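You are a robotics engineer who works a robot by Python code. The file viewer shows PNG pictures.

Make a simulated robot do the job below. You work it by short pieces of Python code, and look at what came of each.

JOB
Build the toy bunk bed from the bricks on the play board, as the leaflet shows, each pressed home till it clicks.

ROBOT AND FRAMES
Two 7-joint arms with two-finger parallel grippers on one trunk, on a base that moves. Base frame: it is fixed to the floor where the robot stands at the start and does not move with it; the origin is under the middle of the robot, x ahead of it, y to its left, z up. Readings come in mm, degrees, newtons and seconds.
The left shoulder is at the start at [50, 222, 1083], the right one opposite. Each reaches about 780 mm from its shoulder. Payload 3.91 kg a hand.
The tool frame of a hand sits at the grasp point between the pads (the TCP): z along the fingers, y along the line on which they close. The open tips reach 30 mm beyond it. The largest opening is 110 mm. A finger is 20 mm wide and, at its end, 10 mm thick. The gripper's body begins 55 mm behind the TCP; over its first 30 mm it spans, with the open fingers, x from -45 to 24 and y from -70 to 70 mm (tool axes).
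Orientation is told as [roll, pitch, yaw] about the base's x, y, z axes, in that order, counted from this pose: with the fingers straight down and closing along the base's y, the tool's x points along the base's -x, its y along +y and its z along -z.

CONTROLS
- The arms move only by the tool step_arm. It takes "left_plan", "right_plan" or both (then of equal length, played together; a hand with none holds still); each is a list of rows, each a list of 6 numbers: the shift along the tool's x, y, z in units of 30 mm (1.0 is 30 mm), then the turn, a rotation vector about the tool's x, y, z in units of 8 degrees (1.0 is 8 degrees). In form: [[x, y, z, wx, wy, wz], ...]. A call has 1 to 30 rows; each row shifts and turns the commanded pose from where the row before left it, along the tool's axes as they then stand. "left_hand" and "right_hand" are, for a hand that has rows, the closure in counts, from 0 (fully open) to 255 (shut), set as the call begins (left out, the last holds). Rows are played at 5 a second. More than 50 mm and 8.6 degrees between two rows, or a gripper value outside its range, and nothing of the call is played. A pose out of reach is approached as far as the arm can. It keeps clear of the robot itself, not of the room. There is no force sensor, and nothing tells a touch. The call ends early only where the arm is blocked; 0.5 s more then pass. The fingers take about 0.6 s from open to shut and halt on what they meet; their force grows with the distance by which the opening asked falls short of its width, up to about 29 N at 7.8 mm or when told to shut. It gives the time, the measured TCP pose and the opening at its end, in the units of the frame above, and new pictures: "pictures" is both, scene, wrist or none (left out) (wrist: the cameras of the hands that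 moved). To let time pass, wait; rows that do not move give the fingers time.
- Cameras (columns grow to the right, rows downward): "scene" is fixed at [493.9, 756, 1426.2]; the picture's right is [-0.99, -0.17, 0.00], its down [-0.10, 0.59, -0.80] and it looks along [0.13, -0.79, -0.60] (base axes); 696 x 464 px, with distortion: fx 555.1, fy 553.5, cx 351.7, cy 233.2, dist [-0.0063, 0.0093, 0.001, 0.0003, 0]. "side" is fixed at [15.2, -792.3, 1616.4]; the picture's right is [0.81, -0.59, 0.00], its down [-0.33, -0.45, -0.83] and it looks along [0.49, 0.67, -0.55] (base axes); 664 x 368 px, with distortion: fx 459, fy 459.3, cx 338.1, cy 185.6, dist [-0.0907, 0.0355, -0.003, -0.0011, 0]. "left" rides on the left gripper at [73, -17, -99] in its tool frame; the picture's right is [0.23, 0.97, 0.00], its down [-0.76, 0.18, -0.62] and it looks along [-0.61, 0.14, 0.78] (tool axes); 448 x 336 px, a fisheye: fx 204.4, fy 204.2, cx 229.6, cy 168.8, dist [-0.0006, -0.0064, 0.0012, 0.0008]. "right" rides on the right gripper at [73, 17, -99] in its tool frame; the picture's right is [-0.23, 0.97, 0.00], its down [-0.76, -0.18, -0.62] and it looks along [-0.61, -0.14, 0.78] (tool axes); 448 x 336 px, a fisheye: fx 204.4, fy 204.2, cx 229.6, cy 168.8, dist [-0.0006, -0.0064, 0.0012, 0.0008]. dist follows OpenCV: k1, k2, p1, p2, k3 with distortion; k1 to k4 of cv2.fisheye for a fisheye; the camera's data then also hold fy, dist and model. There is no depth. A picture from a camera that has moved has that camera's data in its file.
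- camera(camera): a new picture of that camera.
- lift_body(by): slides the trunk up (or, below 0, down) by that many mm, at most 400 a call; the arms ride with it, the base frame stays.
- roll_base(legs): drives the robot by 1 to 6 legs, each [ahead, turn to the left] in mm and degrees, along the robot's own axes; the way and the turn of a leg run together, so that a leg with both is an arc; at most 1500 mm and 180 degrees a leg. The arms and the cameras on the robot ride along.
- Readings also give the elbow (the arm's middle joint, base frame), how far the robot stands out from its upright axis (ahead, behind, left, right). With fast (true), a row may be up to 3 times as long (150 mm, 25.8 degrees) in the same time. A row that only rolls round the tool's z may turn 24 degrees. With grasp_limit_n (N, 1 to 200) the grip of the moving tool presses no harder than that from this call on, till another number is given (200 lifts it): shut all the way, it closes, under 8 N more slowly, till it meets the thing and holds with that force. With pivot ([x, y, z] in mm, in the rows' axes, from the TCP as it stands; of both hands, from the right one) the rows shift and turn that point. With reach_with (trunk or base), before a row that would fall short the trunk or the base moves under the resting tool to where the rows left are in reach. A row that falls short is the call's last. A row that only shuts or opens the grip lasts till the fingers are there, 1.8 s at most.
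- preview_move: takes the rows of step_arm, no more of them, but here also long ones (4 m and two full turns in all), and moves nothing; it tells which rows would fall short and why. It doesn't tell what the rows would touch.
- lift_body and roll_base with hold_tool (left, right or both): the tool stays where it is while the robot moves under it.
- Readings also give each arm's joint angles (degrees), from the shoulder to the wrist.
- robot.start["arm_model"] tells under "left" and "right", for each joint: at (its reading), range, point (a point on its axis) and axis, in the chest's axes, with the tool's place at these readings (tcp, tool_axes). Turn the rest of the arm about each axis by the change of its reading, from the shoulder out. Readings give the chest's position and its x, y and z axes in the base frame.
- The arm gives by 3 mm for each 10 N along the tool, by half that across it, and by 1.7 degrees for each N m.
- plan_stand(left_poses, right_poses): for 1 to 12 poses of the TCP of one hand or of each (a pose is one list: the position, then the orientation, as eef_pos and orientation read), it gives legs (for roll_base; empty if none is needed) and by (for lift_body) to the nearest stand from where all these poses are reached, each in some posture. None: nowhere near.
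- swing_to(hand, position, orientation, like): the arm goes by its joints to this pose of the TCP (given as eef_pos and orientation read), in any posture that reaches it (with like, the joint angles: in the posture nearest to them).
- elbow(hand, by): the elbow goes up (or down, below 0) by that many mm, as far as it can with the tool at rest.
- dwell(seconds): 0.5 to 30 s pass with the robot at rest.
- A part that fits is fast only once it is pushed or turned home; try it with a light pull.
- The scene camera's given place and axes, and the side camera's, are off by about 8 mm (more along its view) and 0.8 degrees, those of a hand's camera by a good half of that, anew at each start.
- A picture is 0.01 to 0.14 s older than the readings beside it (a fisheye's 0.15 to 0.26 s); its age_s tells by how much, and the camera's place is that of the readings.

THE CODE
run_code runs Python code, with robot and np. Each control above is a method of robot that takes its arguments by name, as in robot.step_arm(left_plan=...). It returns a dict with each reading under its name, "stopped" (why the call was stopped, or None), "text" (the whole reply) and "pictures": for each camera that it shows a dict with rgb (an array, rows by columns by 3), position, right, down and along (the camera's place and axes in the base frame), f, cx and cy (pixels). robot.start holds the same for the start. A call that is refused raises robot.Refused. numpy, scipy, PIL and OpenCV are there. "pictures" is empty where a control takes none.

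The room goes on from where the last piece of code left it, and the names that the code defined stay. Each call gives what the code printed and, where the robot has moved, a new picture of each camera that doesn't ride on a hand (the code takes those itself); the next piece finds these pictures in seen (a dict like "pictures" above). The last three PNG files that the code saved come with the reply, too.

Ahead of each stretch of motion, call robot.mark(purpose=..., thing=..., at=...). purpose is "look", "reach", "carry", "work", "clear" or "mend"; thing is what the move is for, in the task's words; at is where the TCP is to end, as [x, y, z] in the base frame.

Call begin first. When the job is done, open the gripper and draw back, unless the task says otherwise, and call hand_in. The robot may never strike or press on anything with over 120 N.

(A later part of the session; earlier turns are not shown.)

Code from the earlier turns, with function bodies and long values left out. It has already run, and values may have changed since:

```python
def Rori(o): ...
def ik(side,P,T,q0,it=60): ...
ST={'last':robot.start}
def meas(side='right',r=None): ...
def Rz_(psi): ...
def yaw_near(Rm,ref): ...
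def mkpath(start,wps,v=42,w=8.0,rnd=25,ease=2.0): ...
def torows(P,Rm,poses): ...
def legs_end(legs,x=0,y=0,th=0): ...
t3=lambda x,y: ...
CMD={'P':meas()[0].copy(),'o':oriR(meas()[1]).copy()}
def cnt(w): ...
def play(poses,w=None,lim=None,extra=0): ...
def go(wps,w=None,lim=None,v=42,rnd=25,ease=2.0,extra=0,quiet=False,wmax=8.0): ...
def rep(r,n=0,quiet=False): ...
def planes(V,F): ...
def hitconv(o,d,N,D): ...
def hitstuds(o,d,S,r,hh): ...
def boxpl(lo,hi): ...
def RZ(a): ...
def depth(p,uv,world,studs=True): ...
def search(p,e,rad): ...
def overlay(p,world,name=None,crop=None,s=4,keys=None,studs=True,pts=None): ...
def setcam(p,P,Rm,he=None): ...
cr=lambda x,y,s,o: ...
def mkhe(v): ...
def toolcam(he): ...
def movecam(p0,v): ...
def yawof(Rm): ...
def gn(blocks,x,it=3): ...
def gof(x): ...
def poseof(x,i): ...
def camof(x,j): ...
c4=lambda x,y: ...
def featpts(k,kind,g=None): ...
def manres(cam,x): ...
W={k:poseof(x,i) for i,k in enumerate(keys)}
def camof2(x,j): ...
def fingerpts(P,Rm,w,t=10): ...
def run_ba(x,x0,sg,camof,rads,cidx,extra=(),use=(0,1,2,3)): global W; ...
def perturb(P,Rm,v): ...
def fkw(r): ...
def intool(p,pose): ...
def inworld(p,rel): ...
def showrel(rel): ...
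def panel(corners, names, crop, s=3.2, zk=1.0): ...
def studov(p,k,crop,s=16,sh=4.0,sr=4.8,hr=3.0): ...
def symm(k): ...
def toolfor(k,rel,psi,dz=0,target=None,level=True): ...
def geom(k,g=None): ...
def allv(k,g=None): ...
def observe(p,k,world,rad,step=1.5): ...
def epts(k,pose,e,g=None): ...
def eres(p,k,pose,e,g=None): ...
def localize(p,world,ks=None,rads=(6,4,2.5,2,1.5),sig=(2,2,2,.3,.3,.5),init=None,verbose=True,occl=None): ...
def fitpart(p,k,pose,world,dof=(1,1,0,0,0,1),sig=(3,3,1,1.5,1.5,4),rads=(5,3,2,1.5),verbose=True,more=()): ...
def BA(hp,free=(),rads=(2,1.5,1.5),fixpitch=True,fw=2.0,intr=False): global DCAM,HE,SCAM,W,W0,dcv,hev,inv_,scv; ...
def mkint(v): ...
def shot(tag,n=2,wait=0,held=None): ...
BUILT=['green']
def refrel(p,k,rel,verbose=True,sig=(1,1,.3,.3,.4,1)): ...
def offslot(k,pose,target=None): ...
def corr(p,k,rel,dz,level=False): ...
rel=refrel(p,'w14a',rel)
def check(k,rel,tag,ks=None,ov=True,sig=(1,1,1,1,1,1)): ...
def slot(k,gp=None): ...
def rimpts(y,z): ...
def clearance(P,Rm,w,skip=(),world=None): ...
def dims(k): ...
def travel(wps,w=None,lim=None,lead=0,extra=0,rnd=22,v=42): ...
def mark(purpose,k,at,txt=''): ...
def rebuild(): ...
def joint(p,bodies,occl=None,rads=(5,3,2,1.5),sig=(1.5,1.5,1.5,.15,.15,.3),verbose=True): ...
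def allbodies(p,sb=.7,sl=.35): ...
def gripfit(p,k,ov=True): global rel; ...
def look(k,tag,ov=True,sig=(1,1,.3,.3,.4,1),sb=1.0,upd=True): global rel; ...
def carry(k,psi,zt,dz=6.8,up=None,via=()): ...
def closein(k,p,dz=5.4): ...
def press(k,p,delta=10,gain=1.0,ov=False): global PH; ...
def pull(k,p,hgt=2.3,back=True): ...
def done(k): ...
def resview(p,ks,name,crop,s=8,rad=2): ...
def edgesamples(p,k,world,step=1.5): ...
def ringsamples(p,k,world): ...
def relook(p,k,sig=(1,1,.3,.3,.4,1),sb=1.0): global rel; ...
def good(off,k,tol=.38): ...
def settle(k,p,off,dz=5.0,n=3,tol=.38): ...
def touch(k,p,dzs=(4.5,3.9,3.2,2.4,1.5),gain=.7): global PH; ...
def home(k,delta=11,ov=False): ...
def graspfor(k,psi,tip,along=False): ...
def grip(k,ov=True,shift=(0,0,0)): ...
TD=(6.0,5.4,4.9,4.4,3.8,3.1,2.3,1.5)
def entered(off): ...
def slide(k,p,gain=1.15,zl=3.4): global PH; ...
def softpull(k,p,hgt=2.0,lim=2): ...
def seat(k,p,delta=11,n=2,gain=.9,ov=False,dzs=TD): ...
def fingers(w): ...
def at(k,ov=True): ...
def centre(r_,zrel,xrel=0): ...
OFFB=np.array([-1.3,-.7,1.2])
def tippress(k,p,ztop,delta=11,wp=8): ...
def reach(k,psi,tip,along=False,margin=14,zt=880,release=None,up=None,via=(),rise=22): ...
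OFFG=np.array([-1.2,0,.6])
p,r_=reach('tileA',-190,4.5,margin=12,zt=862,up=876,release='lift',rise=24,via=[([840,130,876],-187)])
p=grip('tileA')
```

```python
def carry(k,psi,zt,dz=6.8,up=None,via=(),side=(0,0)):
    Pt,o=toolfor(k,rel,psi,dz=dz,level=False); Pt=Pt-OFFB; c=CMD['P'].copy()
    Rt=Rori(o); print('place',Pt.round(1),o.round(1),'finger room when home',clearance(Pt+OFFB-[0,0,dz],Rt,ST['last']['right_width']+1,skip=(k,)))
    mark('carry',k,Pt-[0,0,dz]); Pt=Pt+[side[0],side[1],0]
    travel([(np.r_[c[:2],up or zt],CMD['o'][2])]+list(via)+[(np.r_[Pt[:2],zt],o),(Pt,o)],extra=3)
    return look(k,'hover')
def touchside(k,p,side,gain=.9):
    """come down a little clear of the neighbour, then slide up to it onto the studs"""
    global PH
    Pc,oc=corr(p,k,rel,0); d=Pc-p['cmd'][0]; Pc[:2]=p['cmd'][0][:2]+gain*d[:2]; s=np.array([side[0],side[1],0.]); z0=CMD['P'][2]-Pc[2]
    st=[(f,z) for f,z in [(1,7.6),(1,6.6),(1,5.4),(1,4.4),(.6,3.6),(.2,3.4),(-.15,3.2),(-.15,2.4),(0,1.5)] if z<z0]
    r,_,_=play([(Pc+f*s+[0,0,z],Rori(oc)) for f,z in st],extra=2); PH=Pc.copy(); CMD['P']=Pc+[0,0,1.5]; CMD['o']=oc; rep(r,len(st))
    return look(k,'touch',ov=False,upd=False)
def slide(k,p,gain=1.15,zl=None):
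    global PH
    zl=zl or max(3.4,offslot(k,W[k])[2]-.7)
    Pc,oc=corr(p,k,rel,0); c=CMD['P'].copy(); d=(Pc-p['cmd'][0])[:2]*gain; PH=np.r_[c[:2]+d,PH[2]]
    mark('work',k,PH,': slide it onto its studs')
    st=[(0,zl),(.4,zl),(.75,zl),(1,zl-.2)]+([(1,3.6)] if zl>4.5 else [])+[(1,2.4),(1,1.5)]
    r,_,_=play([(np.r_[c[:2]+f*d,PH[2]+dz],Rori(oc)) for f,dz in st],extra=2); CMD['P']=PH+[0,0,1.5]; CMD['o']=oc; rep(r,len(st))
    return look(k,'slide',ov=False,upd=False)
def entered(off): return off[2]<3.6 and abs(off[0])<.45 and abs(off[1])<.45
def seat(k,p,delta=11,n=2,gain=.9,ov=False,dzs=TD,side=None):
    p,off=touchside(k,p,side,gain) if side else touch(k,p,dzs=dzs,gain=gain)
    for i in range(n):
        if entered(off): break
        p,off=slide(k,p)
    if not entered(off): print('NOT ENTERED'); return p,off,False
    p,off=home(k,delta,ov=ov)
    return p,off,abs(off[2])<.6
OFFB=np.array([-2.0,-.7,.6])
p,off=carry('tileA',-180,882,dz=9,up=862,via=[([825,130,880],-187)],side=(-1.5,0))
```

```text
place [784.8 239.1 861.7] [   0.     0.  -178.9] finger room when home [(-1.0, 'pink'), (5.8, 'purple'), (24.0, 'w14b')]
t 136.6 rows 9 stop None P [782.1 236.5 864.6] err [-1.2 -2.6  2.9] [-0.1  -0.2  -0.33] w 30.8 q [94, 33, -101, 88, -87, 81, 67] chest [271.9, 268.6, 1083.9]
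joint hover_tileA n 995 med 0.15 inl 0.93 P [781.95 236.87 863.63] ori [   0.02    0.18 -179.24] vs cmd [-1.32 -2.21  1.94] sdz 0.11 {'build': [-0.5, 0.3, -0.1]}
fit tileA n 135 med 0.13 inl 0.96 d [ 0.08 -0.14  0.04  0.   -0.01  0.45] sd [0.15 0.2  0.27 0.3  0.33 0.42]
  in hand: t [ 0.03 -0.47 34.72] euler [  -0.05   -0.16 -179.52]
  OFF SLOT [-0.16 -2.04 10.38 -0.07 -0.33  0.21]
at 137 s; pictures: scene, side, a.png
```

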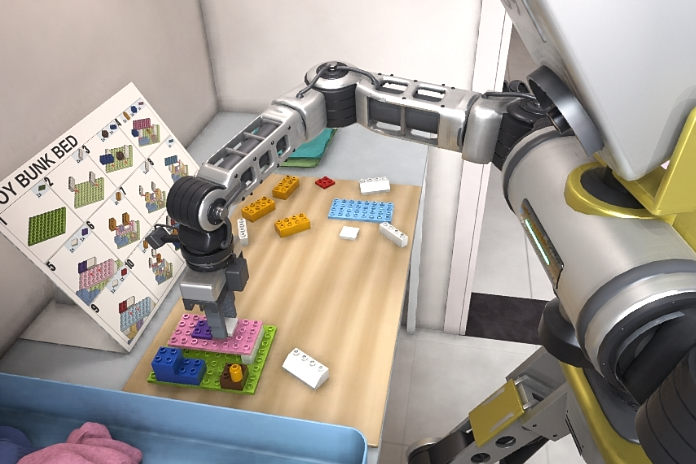

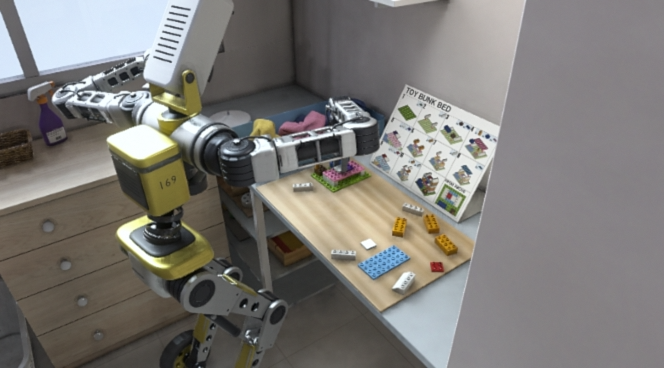

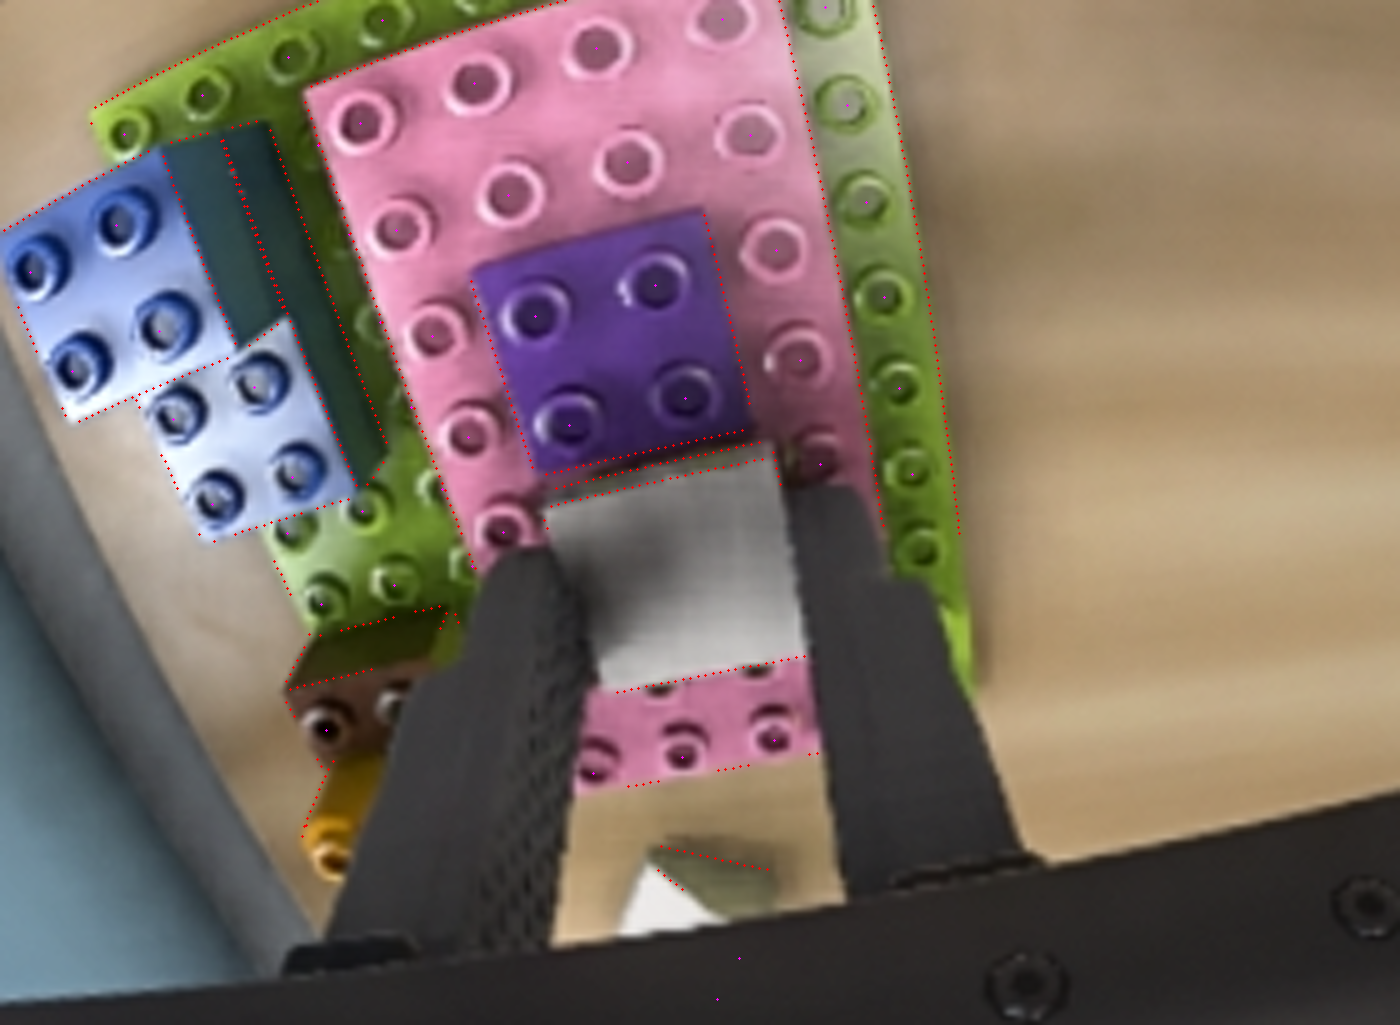

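```python
p,off,ok=seat('tileA',p,delta=5,ov=True,side=(-1.0,0))
```

```text
t 138.9 rows 9 stop None P [781.5 240.5 857.3] err [-1.9 -0.4  4.5] [ 0.01 -0.4  -0.12] w 30.8 q [93, 32, -102, 88, -87, 80, 67] chest [271.8, 269.4, 1084.4]
joint touch_tileA n 986 med 0.14 inl 0.92 P [781.07 239.97 857.44] ori [   0.01    0.31 -179.21] vs cmd [-2.32 -0.95  4.63] sdz 0.11 {'build': [0.1, 0.6, -0.0]}
fit tileA n 136 med 0.24 inl 0.7 d [ 0.07  0.07  0.12 -0.    0.01 -0.03] sd [0.16 0.21 0.27 0.3  0.33 0.45]
  in hand: t [ 0.11 -0.53 34.6 ] euler [  -0.05   -0.15 -179.55]
  OFF SLOT [-0.97  0.57  4.32 -0.06 -0.46  0.22]
t 140.6 rows 6 stop None P [783.3 240.1 855.3] err [-1.3 -0.3  2.5] [-0.    0.2  -0.07] w 30.8 q [93, 32, -101, 87, -87, 80, 67] chest [272.1, 269.5, 1084.3]
joint slide_tileA n 978 med 0.14 inl 0.93 P [782.41 239.67 856.51] ori [   0.06   -0.13 -179.43] vs cmd [-2.18 -0.69  3.7 ] sdz 0.1 {}
fit tileA n 93 med 0.14 inl 0.95 d [-0.05  0.13 -0.05 -0.01 -0.14 -0.24] sd [0.16 0.21 0.27 0.3  0.33 0.47]
  in hand: t [-0.01 -0.59 34.77] euler [  -0.06   -0.3  -179.75]
  OFF SLOT [ 0.07 -0.02  3.21 -0.12 -0.16 -0.3 ]
t 141.5 rows 2 stop None P [783.  239.8 853.3] err [-1.6 -0.6  7. ] [ 0.   -0.1  -0.17] w 30.8 q [93, 32, -102, 87, -87, 80, 67] chest [271.3, 269.4, 1084.4]
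joint press_tileA n 1007 med 0.14 inl 0.9 P [782.47 239.94 854.25] ori [   0.03    0.06 -179.51] vs cmd [-2.11 -0.43  7.94] sdz 0.1 {}
fit tileA n 92 med 0.11 inl 0.99 d [-0.01  0.16  0.06 -0.06 -0.02 -0.26] sd [0.33 0.22 0.6  0.66 0.52 0.51]
  in hand: t [ 0.02 -0.62 34.66] euler [  -0.11   -0.18 -179.77]
  OFF SLOT [ 0.18  0.02  1.05 -0.14 -0.24 -0.3 ]
at 142 s; pictures: scene, side, a.png
```

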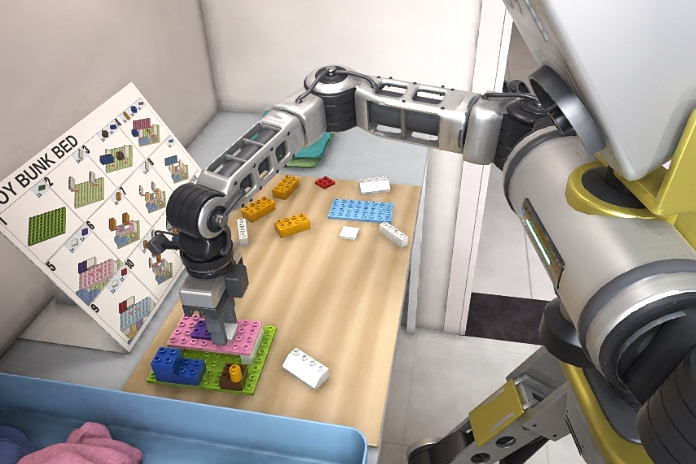

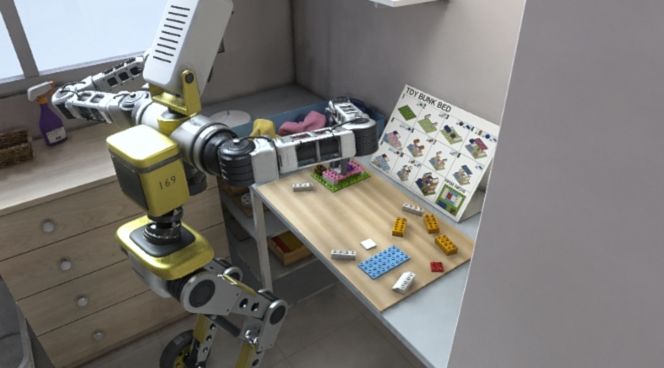

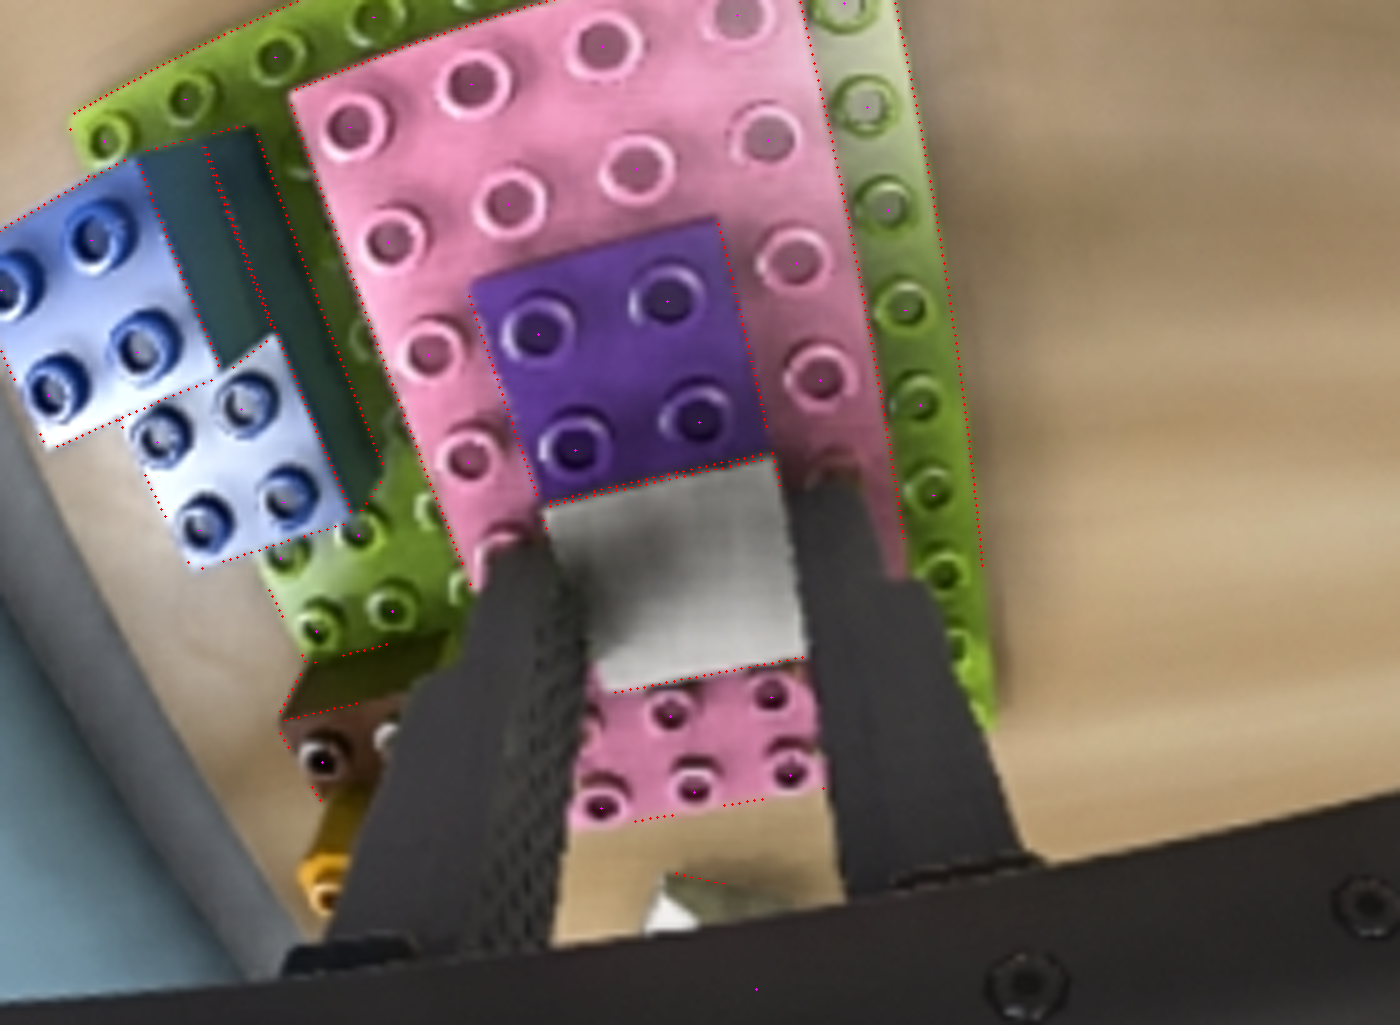

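```python
q,ZT=tippress('tileA',p,2.25,delta=10.5)
for k,ps,al,tip in (('or1',-141,False,14.5),('or1',-230,True,9),('or1',-50,True,9),('or2',-120,False,10.5),('or2',-210,True,9),('or3',-103,False,10.5),('or3',-193,True,9)):
    Pg,y,wd=graspfor(k,ps,tip,al); print(k,y,al,clearance(Pg,Rz_(y),wd+12,skip=(k,)))
```

```text
t 145.6 rows 0 stop None P [782.6 240.1 856.2] err [-2.  -0.3 12.1] [ 0.   -0.2  -0.17] w 7.6 q [93, 32, -101, 87, -87, 80, 67] chest [269.1, 268.4, 1082.6]
joint tip_tileA n 1196 med 0.15 inl 0.93 P [782.32 240.15 856.25] ori [  -0.01    0.23 -179.51] vs cmd [-2.3  -0.22 12.2 ] sdz 0.09 {}
  tips above the neighbouring studs: 2.01 home would be 2.25
fit tileA n 77 med 0.12 inl 0.96 d [ 0.04 -0.06 -0.12 -0.04  0.03  0.05] sd [0.14 0.1  0.39 0.48 0.46 0.26]
  OFF SLOT [ 0.04 -0.06 -0.12 -0.04  0.03  0.05]
or1 -142.02965766249326 False [(40.4, 'or2'), (67.1, 'or3'), (69.1, 'tileB')]
or1 -232.02965766249326 True [(28.4, 'lblue'), (32.9, 'w14c'), (51.0, 'or2')]
or1 -52.02965766249328 True [(28.4, 'lblue'), (32.9, 'w14c'), (51.0, 'or2')]
or2 -121.23262761036578 False [(31.6, 'or1'), (37.7, 'w14c'), (47.7, 'or3')]
or2 -211.2326276103658 True [(4.7, 'w14c'), (11.6, 'or3'), (60.7, 'or1')]
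or3 -103.51981986114717 False [(42.3, 'red'), (48.8, 'or2'), (76.4, 'lblue')]
or3 -193.51981986114717 True [(10.9, 'or2'), (34.5, 'red'), (76.7, 'or1')]
at 146 s; pictures: scene, side, a.png
```

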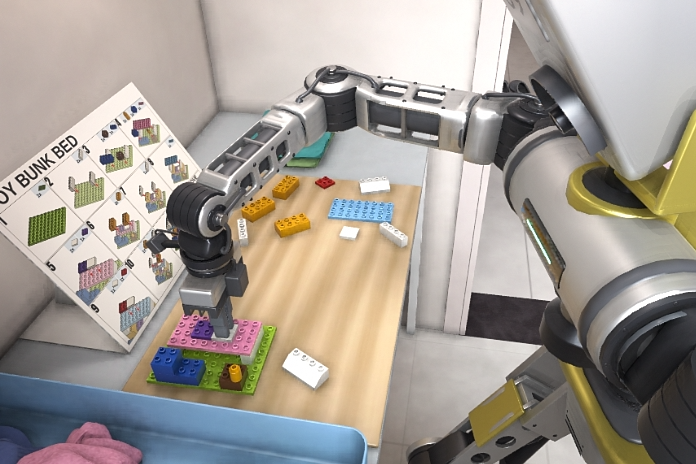

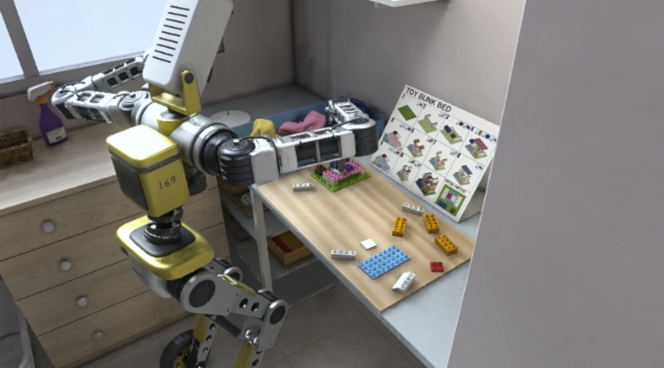

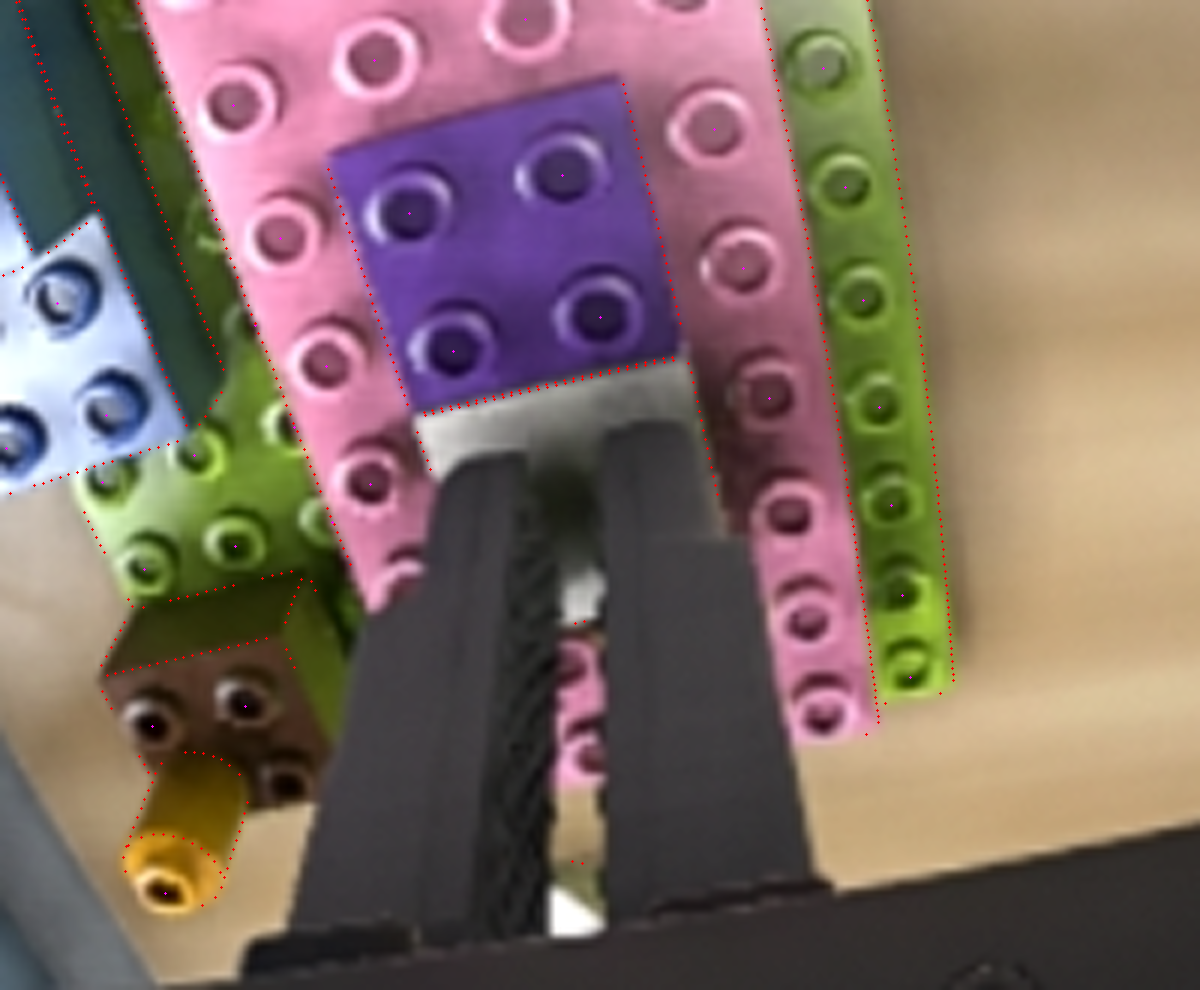

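```python
done('tileA')
OFFG=np.array([-1.6,-.4,.9]); OFFB=np.array([-2.0,-.8,1.2])
p,r_=reach('or1',-230,9,along=True,margin=14,zt=866,up=876,release='lift',rise=28,via=[([775,120,876],-197)])
if np.abs(r_[0]-[0,-.5,39]).max()>2: centre(r_,39)
p=grip('or1')
assert abs(rel[0][1]+.5)<1 and 37<rel[0][2]<41.5
p,off=carry('or1',-180,892,dz=9,up=866,via=[([815,120,890],-195)],side=(1.2,0))
```

```text
grasp [763.1 -73.5 825.5] -232.0 [(27.4, 'lblue'), (32.0, 'w14c'), (50.9, 'or2')]
t 146.4 rows 2 stop None P [783.7 239.8 872.1] err [-0.9 -0.6  0. ] [-0.1  -0.1  -0.17] w 7.6 q [94, 32, -100, 88, -86, 82, 68] chest [273.1, 268.4, 1084.0]
t 149.0 rows 11 stop None P [761.5 -73.9 825.2] err [-3.2 -0.8  0.6] [0.08 0.06 0.13] w 78.6 q [93, 79, -106, 96, -91, 77, 83] chest [272.3, 267.9, 1083.0]
joint at_or1 n 1082 med 0.11 inl 0.96 P [762.46 -74.72 825.89] ori [  0.01  -0.25 128.05] vs cmd [-2.28 -1.63  1.26] sdz 0.15 {}
  in hand: t [-0.57 -1.09 39.36] euler [ -0.25  -0.01 -90.02]
t 150.0 rows 1 stop None P [761.4 -73.9 825.2] err [-3.3 -0.8  0.6] [ 0.    0.   -0.07] w 62.4 q [93, 79, -106, 96, -91, 77, 83] chest [272.3, 267.9, 1083.0]
joint grip_or1 n 1044 med 0.1 inl 0.95 P [762.4  -74.41 825.36] ori [ -0.01  -0.18 127.79] vs cmd [-2.34 -1.32  0.73] sdz 0.15 {}
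  in hand: t [-0.42 -0.53 38.83] euler [ -0.18   0.01 -89.64]
place [848.9 242.  865.4] [   0.     0.  -179.3] finger room when home [(4.3, 'pink'), (7.0, 'blue22'), (10.1, 'w14a')]
t 153.1 rows 12 stop None P [850.1 241.  866.1] err [ 0.  -1.   0.7] [ 0.1   0.1  -0.02] w 62.4 q [92, 25, -100, 66, -84, 82, 53] chest [272.3, 267.9, 1083.5]
joint hover_or1 n 432 med 0.13 inl 0.96 P [849.24 241.31 865.94] ori [  -0.14   -0.19 -179.4 ] vs cmd [-0.86 -0.73  0.5 ] sdz 0.19 {}
fit or1 n 301 med 0.1 inl 0.97 d [ 0.1  -0.04  0.04 -0.24 -0.03 -0.06] sd [0.12 0.11 0.21 0.2  0.33 0.21]
  in hand: t [-0.34 -0.64 38.79] euler [ -0.42  -0.01 -89.7 ]
  OFF SLOT [ 2.19  0.34  8.35  0.16 -0.23 -0.17]
at 153 s; pictures: scene, side, g.png, a.png
```

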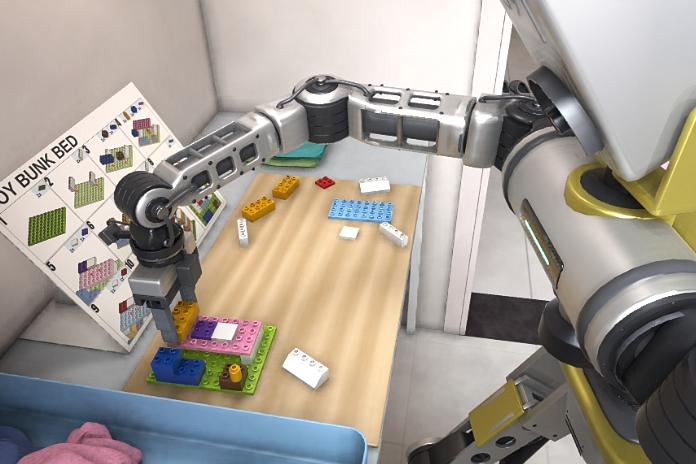

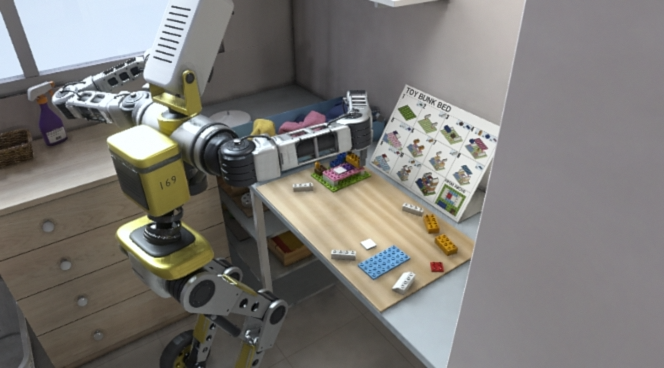

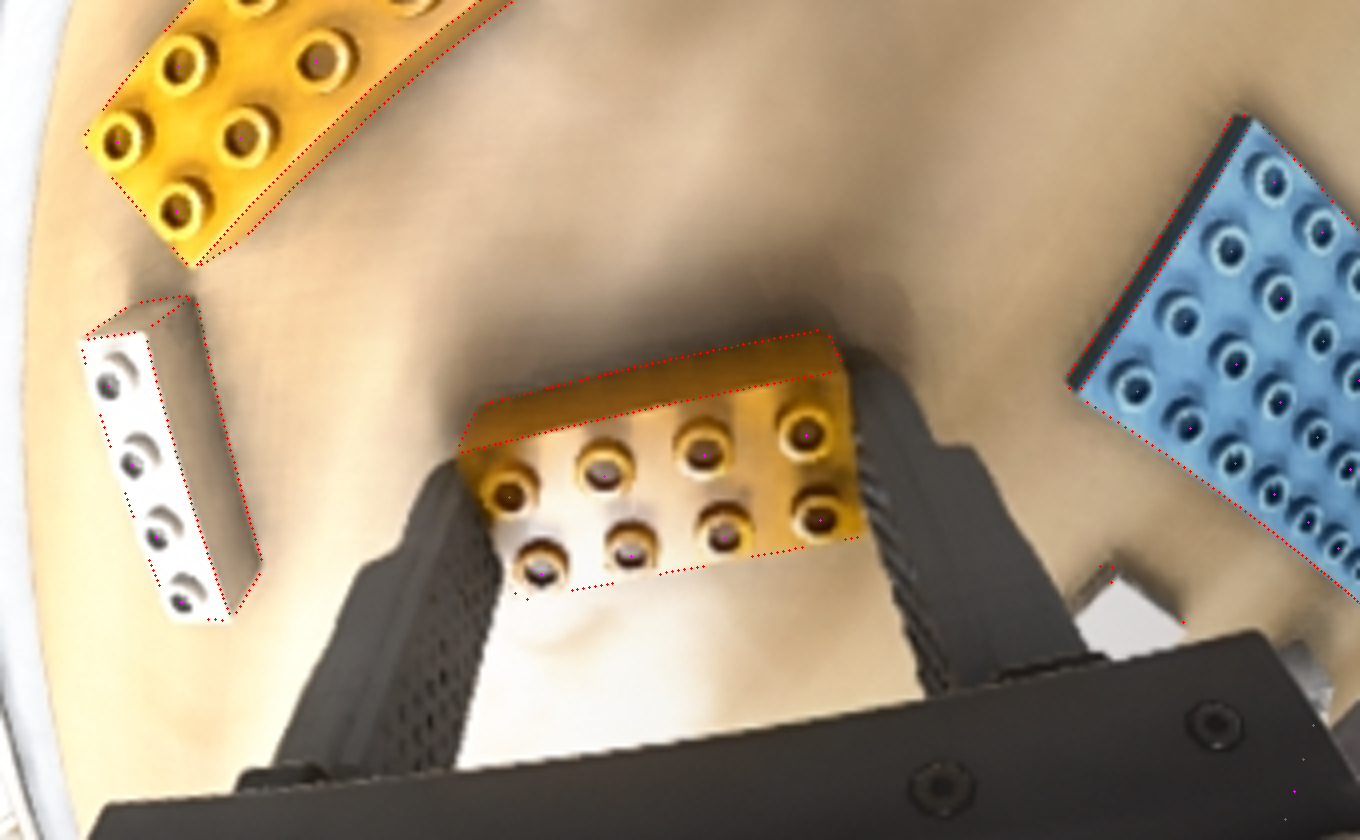

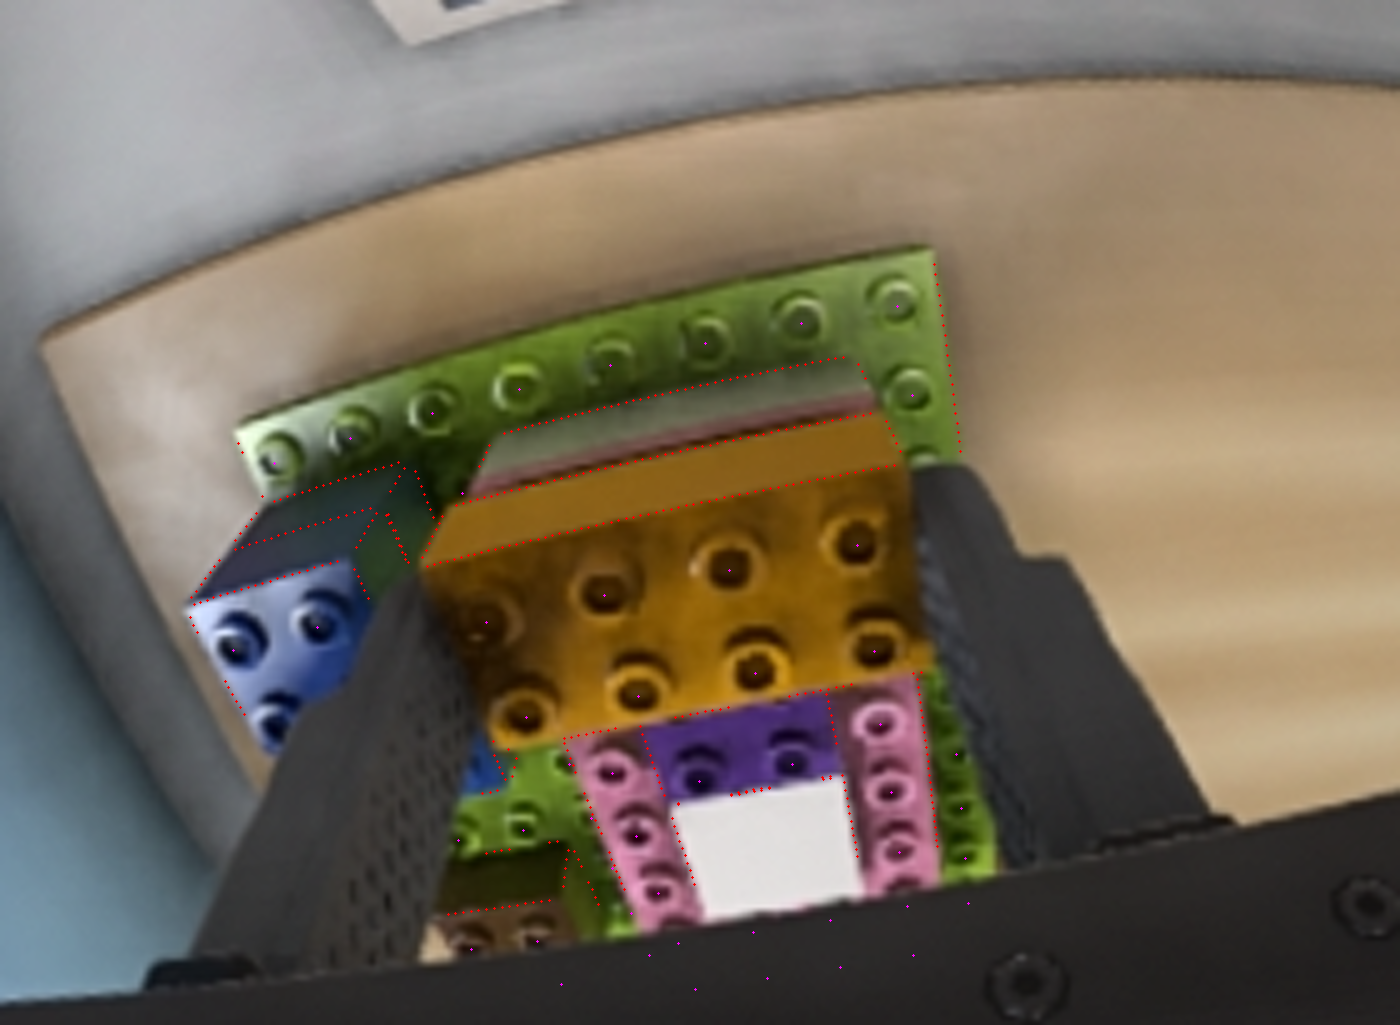

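```python
def touchside(k,p,side,gain=.9):
    global PH
    Pc,oc=corr(p,k,rel,0); d=Pc-p['cmd'][0]; Pc[:2]=p['cmd'][0][:2]+gain*d[:2]; s=np.array([side[0],side[1],0.]); z0=CMD['P'][2]-Pc[2]
    st=[(f,z) for f,z in [(1,7.6),(1,6.5),(1,5.4),(.4,4.8),(-.2,4.5),(-.5,4.0),(-.4,3.2),(-.2,2.4),(0,1.5)] if z<z0]
    r,_,_=play([(Pc+f*s+[0,0,z],Rori(oc)) for f,z in st],extra=2); PH=Pc.copy(); CMD['P']=Pc+[0,0,1.5]; CMD['o']=oc; rep(r,len(st))
    return look(k,'touch',ov=False,upd=False)
p,off,ok=seat('or1',p,delta=13,side=(.8,0))
if ok: print(pull('or1',p))
```

```text
t 155.4 rows 9 stop None P [846.3 240.8 860.4] err [-1.8 -0.9  1.8] [ 0.1   0.1  -0.18] w 62.4 q [92, 25, -100, 67, -85, 82, 54] chest [271.2, 267.9, 1084.2]
joint touch_or1 n 427 med 0.13 inl 0.96 P [846.5  241.04 860.76] ori [  -0.12   -0.14 -179.41] vs cmd [-1.64 -0.65  2.17] sdz 0.18 {}
fit or1 n 300 med 0.08 inl 0.97 d [-0.03 -0.08  0.06 -0.23 -0.   -0.02] sd [0.12 0.11 0.21 0.2  0.33 0.2 ]
  in hand: t [-0.23 -0.61 38.73] euler [ -0.64  -0.02 -89.72]
  OFF SLOT [-0.11 -0.    3.22  0.14 -0.5  -0.08]
t 156.9 rows 5 stop None P [846.6 241.2 856.6] err [-1.5 -0.5 12.5] [ 0.1  -0.1  -0.38] w 62.4 q [91, 25, -100, 67, -85, 82, 54] chest [269.2, 268.5, 1084.3]
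joint press_or1 n 449 med 0.13 inl 0.95 P [846.59 240.97 857.11] ori [  -0.11   -0.   -179.49] vs cmd [-1.55 -0.73 13.02] sdz 0.18 {}
fit or1 n 300 med 0.1 inl 0.97 d [-0.02  0.01  0.07 -0.13 -0.11 -0.11] sd [0.13 0.14 0.28 0.26 0.46 0.25]
  in hand: t [-0.33 -0.64 38.71] euler [ -0.54  -0.13 -89.8 ]
  OFF SLOT [-0.08  0.09 -0.41  0.24 -0.54 -0.17]
t 158.3 rows 4 stop None P [847.9 241.8 858.8] err [-0.2  0.1 -0.3] [ 0.1   0.   -0.38] w 62.4 q [92, 25, -100, 67, -85, 82, 54] chest [272.7, 268.8, 1083.0]
loc pull_or1 n 440 med 0.13 inl 0.96 P [846.76 240.91 857.09] ori [  -0.15   -0.21 -179.46] vs cmd [-1.38 -0.78 -2.02] sd [0.17 0.27 0.2 ]
fit or1 n 297 med 0.09 inl 0.98 d [-0.02  0.01  0.1  -0.12 -0.07 -0.06] sd [0.13 0.15 0.29 0.26 0.52 0.27]
  hand rose by (reading) 3.3 ; part against the build [-0.05  0.04 -0.4   0.23 -0.32 -0.11] slip [ 0.01  0.01 -0.1 ]
True
at 159 s; pictures: scene, side
```

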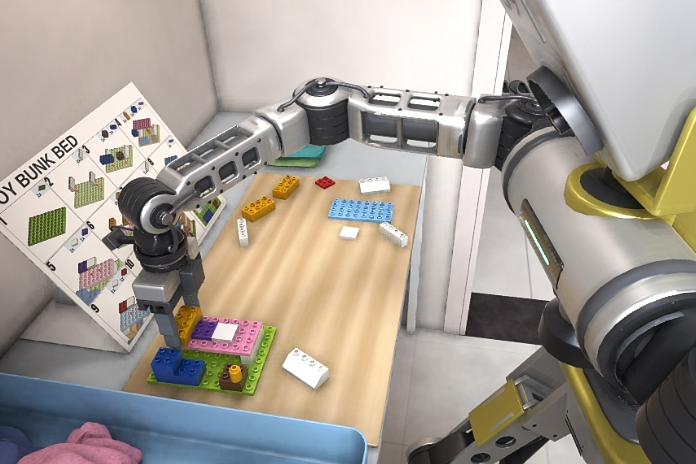

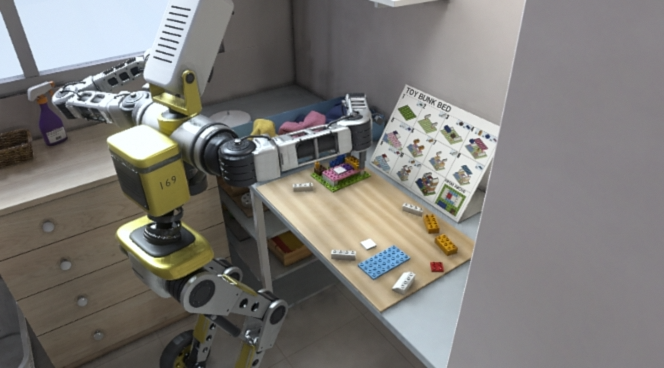

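```python
OFFG=np.array([-2.0,-1.0,.8]); OFFB=np.array([-1.2,-.6,.8])
p,r_=reach('or2',-120,10.2,margin=14,zt=866,up=884,release=69,rise=28,via=[([848,60,884],-148)])
if np.abs(r_[0]-[0,-.5,40.2]).max()>2 or r_[0][2]<39.5: centre(r_,40.2)
p=grip('or2',ov=False)
assert abs(rel[0][1]+.5)<1 and 39<rel[0][2]<42
p,off=carry('or2',-90,896,dz=9,up=868,via=[([785,110,894],-101)],side=(-1.2,0))
```

```text
grasp [ 846.2 -117.9  826.7] -121.4 [(37.9, 'w14c'), (47.8, 'or3'), (139.2, 'red')]
t 160.1 rows 3 stop None P [844.9 241.4 886.7] err [-3.2 -0.3  2.3] [ 0.2   0.   -0.38] w 68.7 q [94, 26, -99, 68, -84, 84, 54] chest [272.5, 268.8, 1083.0]
t 163.0 rows 12 stop None P [ 845.2 -119.   827.2] err [-3.  -2.1  1.3] [-0.12  0.19 -0.34] w 46.5 q [88, 66, -101, 66, -86, 78, -45] chest [269.9, 269.1, 1086.8]
joint at_or2 n 474 med 0.11 inl 0.96 P [ 846.48 -117.7   828.95] ori [  -0.12   -0.2  -121.7 ] vs cmd [-1.71 -0.75  3.02] sdz 0.23 {}
  in hand: t [-0.2   0.07 42.42] euler [  -0.12   -0.2  -179.61]
t 164.6 rows 1 stop None P [ 845.2 -117.7  825.8] err [-3.4 -0.3  2.1] [-0.09  0.05  0.06] w 30.4 q [87, 65, -101, 66, -86, 78, -46] chest [269.9, 269.1, 1086.8]
joint grip_or2 n 440 med 0.11 inl 0.95 P [ 846.98 -117.51  825.89] ori [   0.02   -0.16 -121.4 ] vs cmd [-1.6  -0.1   2.17] sdz 0.24 {'or2': [0.9, -0.7, -0.0]}
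  in hand: t [-0.8  -0.47 39.36] euler [   0.02   -0.16 -179.95]
place [752.  241.5 866.4] [  0.    0.  -89.2] finger room when home [(1.7, 'tileA'), (3.8, 'pink'), (10.7, 'w14b')]
t 167.9 rows 13 stop None P [749.4 241.7 867.8] err [-1.4  0.2  1.4] [ 0.1   0.2  -0.33] w 30.4 q [93, 35, -99, 96, -88, 82, -16] chest [271.4, 268.4, 1086.9]
joint hover_or2 n 1114 med 0.15 inl 0.95 P [749.45 241.89 868.36] ori [ -0.08  -0.01 -89.54] vs cmd [-1.34  0.38  1.99] sdz 0.12 {}
fit or2 n 207 med 0.17 inl 0.9 d [-0.16 -0.01 -0.29 -0.02  0.25 -0.11] sd [0.11 0.1  0.22 0.28 0.26 0.19]
  in hand: t [-0.99 -0.45 39.65] euler [ -0.01   0.09 179.94]
  OFF SLOT [-1.61  0.7   9.89 -0.1   0.07 -0.53]
at 168 s; pictures: scene, side, a.png
```

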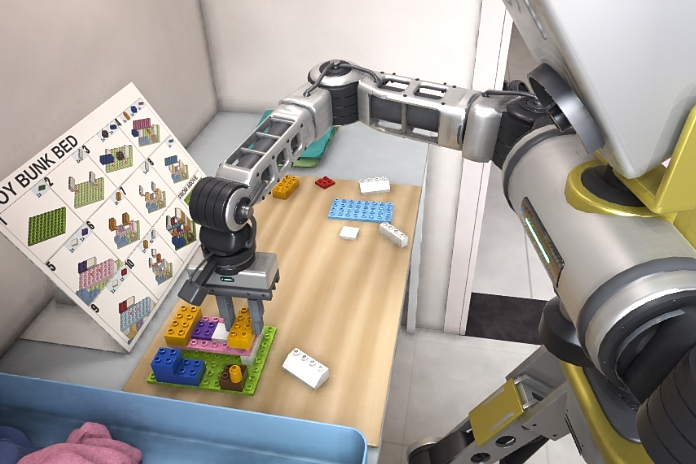

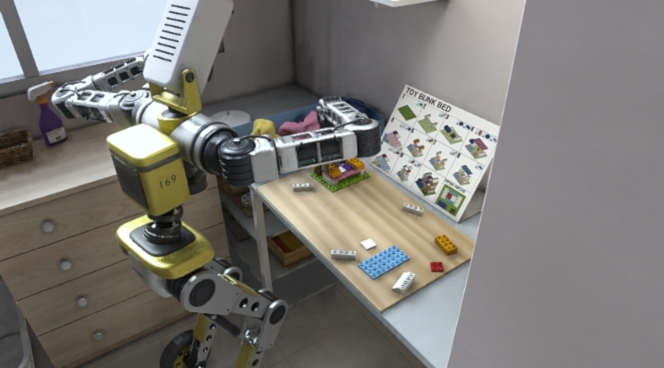

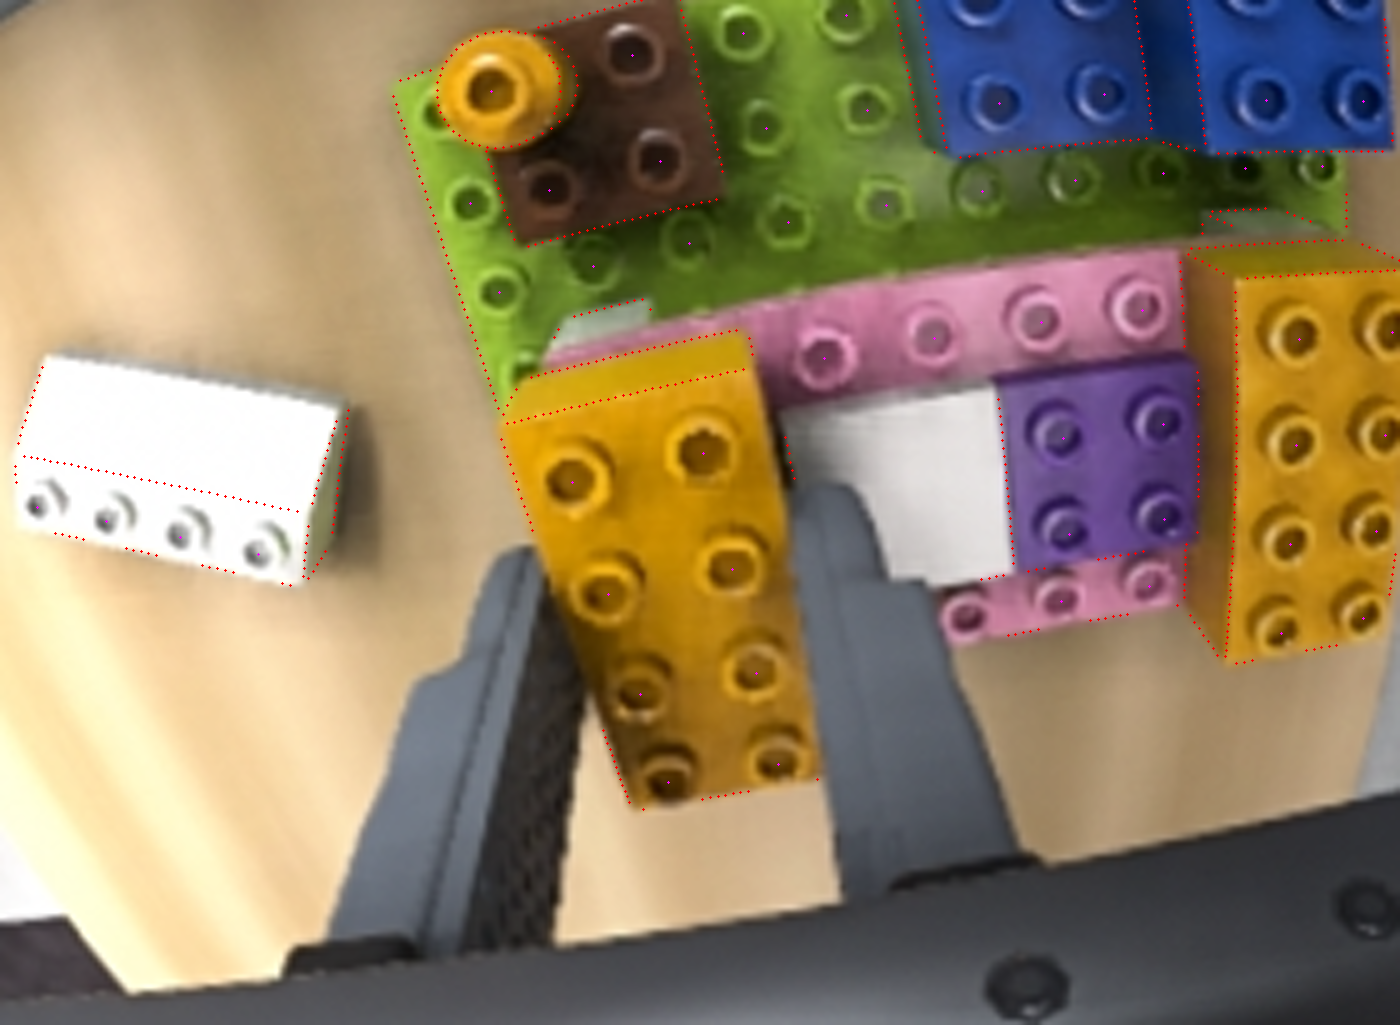

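```python
p,off,ok=seat('or2',p,delta=12.5,side=(-.8,0))
if ok: print(pull('or2',p))
```

```text
t 170.2 rows 9 stop None P [751.4 239.6 860.5] err [-0.8 -1.3  2.5] [ 0.1   0.2  -0.46] w 30.4 q [92, 35, -100, 96, -89, 81, -17] chest [271.1, 268.4, 1086.9]
picture still changing 0.06178252551020408
joint touch_or2 n 1192 med 0.15 inl 0.95 P [750.81 241.04 861.48] ori [ -0.05  -0.04 -89.13] vs cmd [-1.43  0.13  3.5 ] sdz 0.11 {}
fit or2 n 209 med 0.15 inl 0.93 d [-0.12  0.11 -0.16 -0.    0.18  0.2 ] sd [0.11 0.1  0.22 0.28 0.26 0.18]
  in hand: t [-1.14 -0.56 39.81] euler [  -0.01    0.27 -179.86]
  OFF SLOT [-0.15 -0.33  2.85 -0.31  0.04  0.2 ]
t 171.7 rows 5 stop None P [750.4 242.1 857.2] err [-1.8  1.2 13.2] [ 0.2   0.   -0.46] w 30.4 q [92, 34, -100, 96, -89, 81, -17] chest [271.1, 268.1, 1086.6]
joint press_or2 n 1263 med 0.14 inl 0.95 P [750.73 241.15 858.02] ori [  0.11   0.05 -89.11] vs cmd [-1.51  0.24 14.05] sdz 0.1 {}
fit or2 n 211 med 0.14 inl 0.97 d [-0.26  0.2  -0.37 -0.04  0.54  0.16] sd [0.14 0.12 0.3  0.52 0.31 0.19]
  in hand: t [-1.34 -0.64 40.02] euler [  -0.05    0.64 -179.9 ]
  OFF SLOT [-0.23 -0.43 -0.81 -0.58 -0.16  0.16]
at 172 s; pictures: scene, side
```

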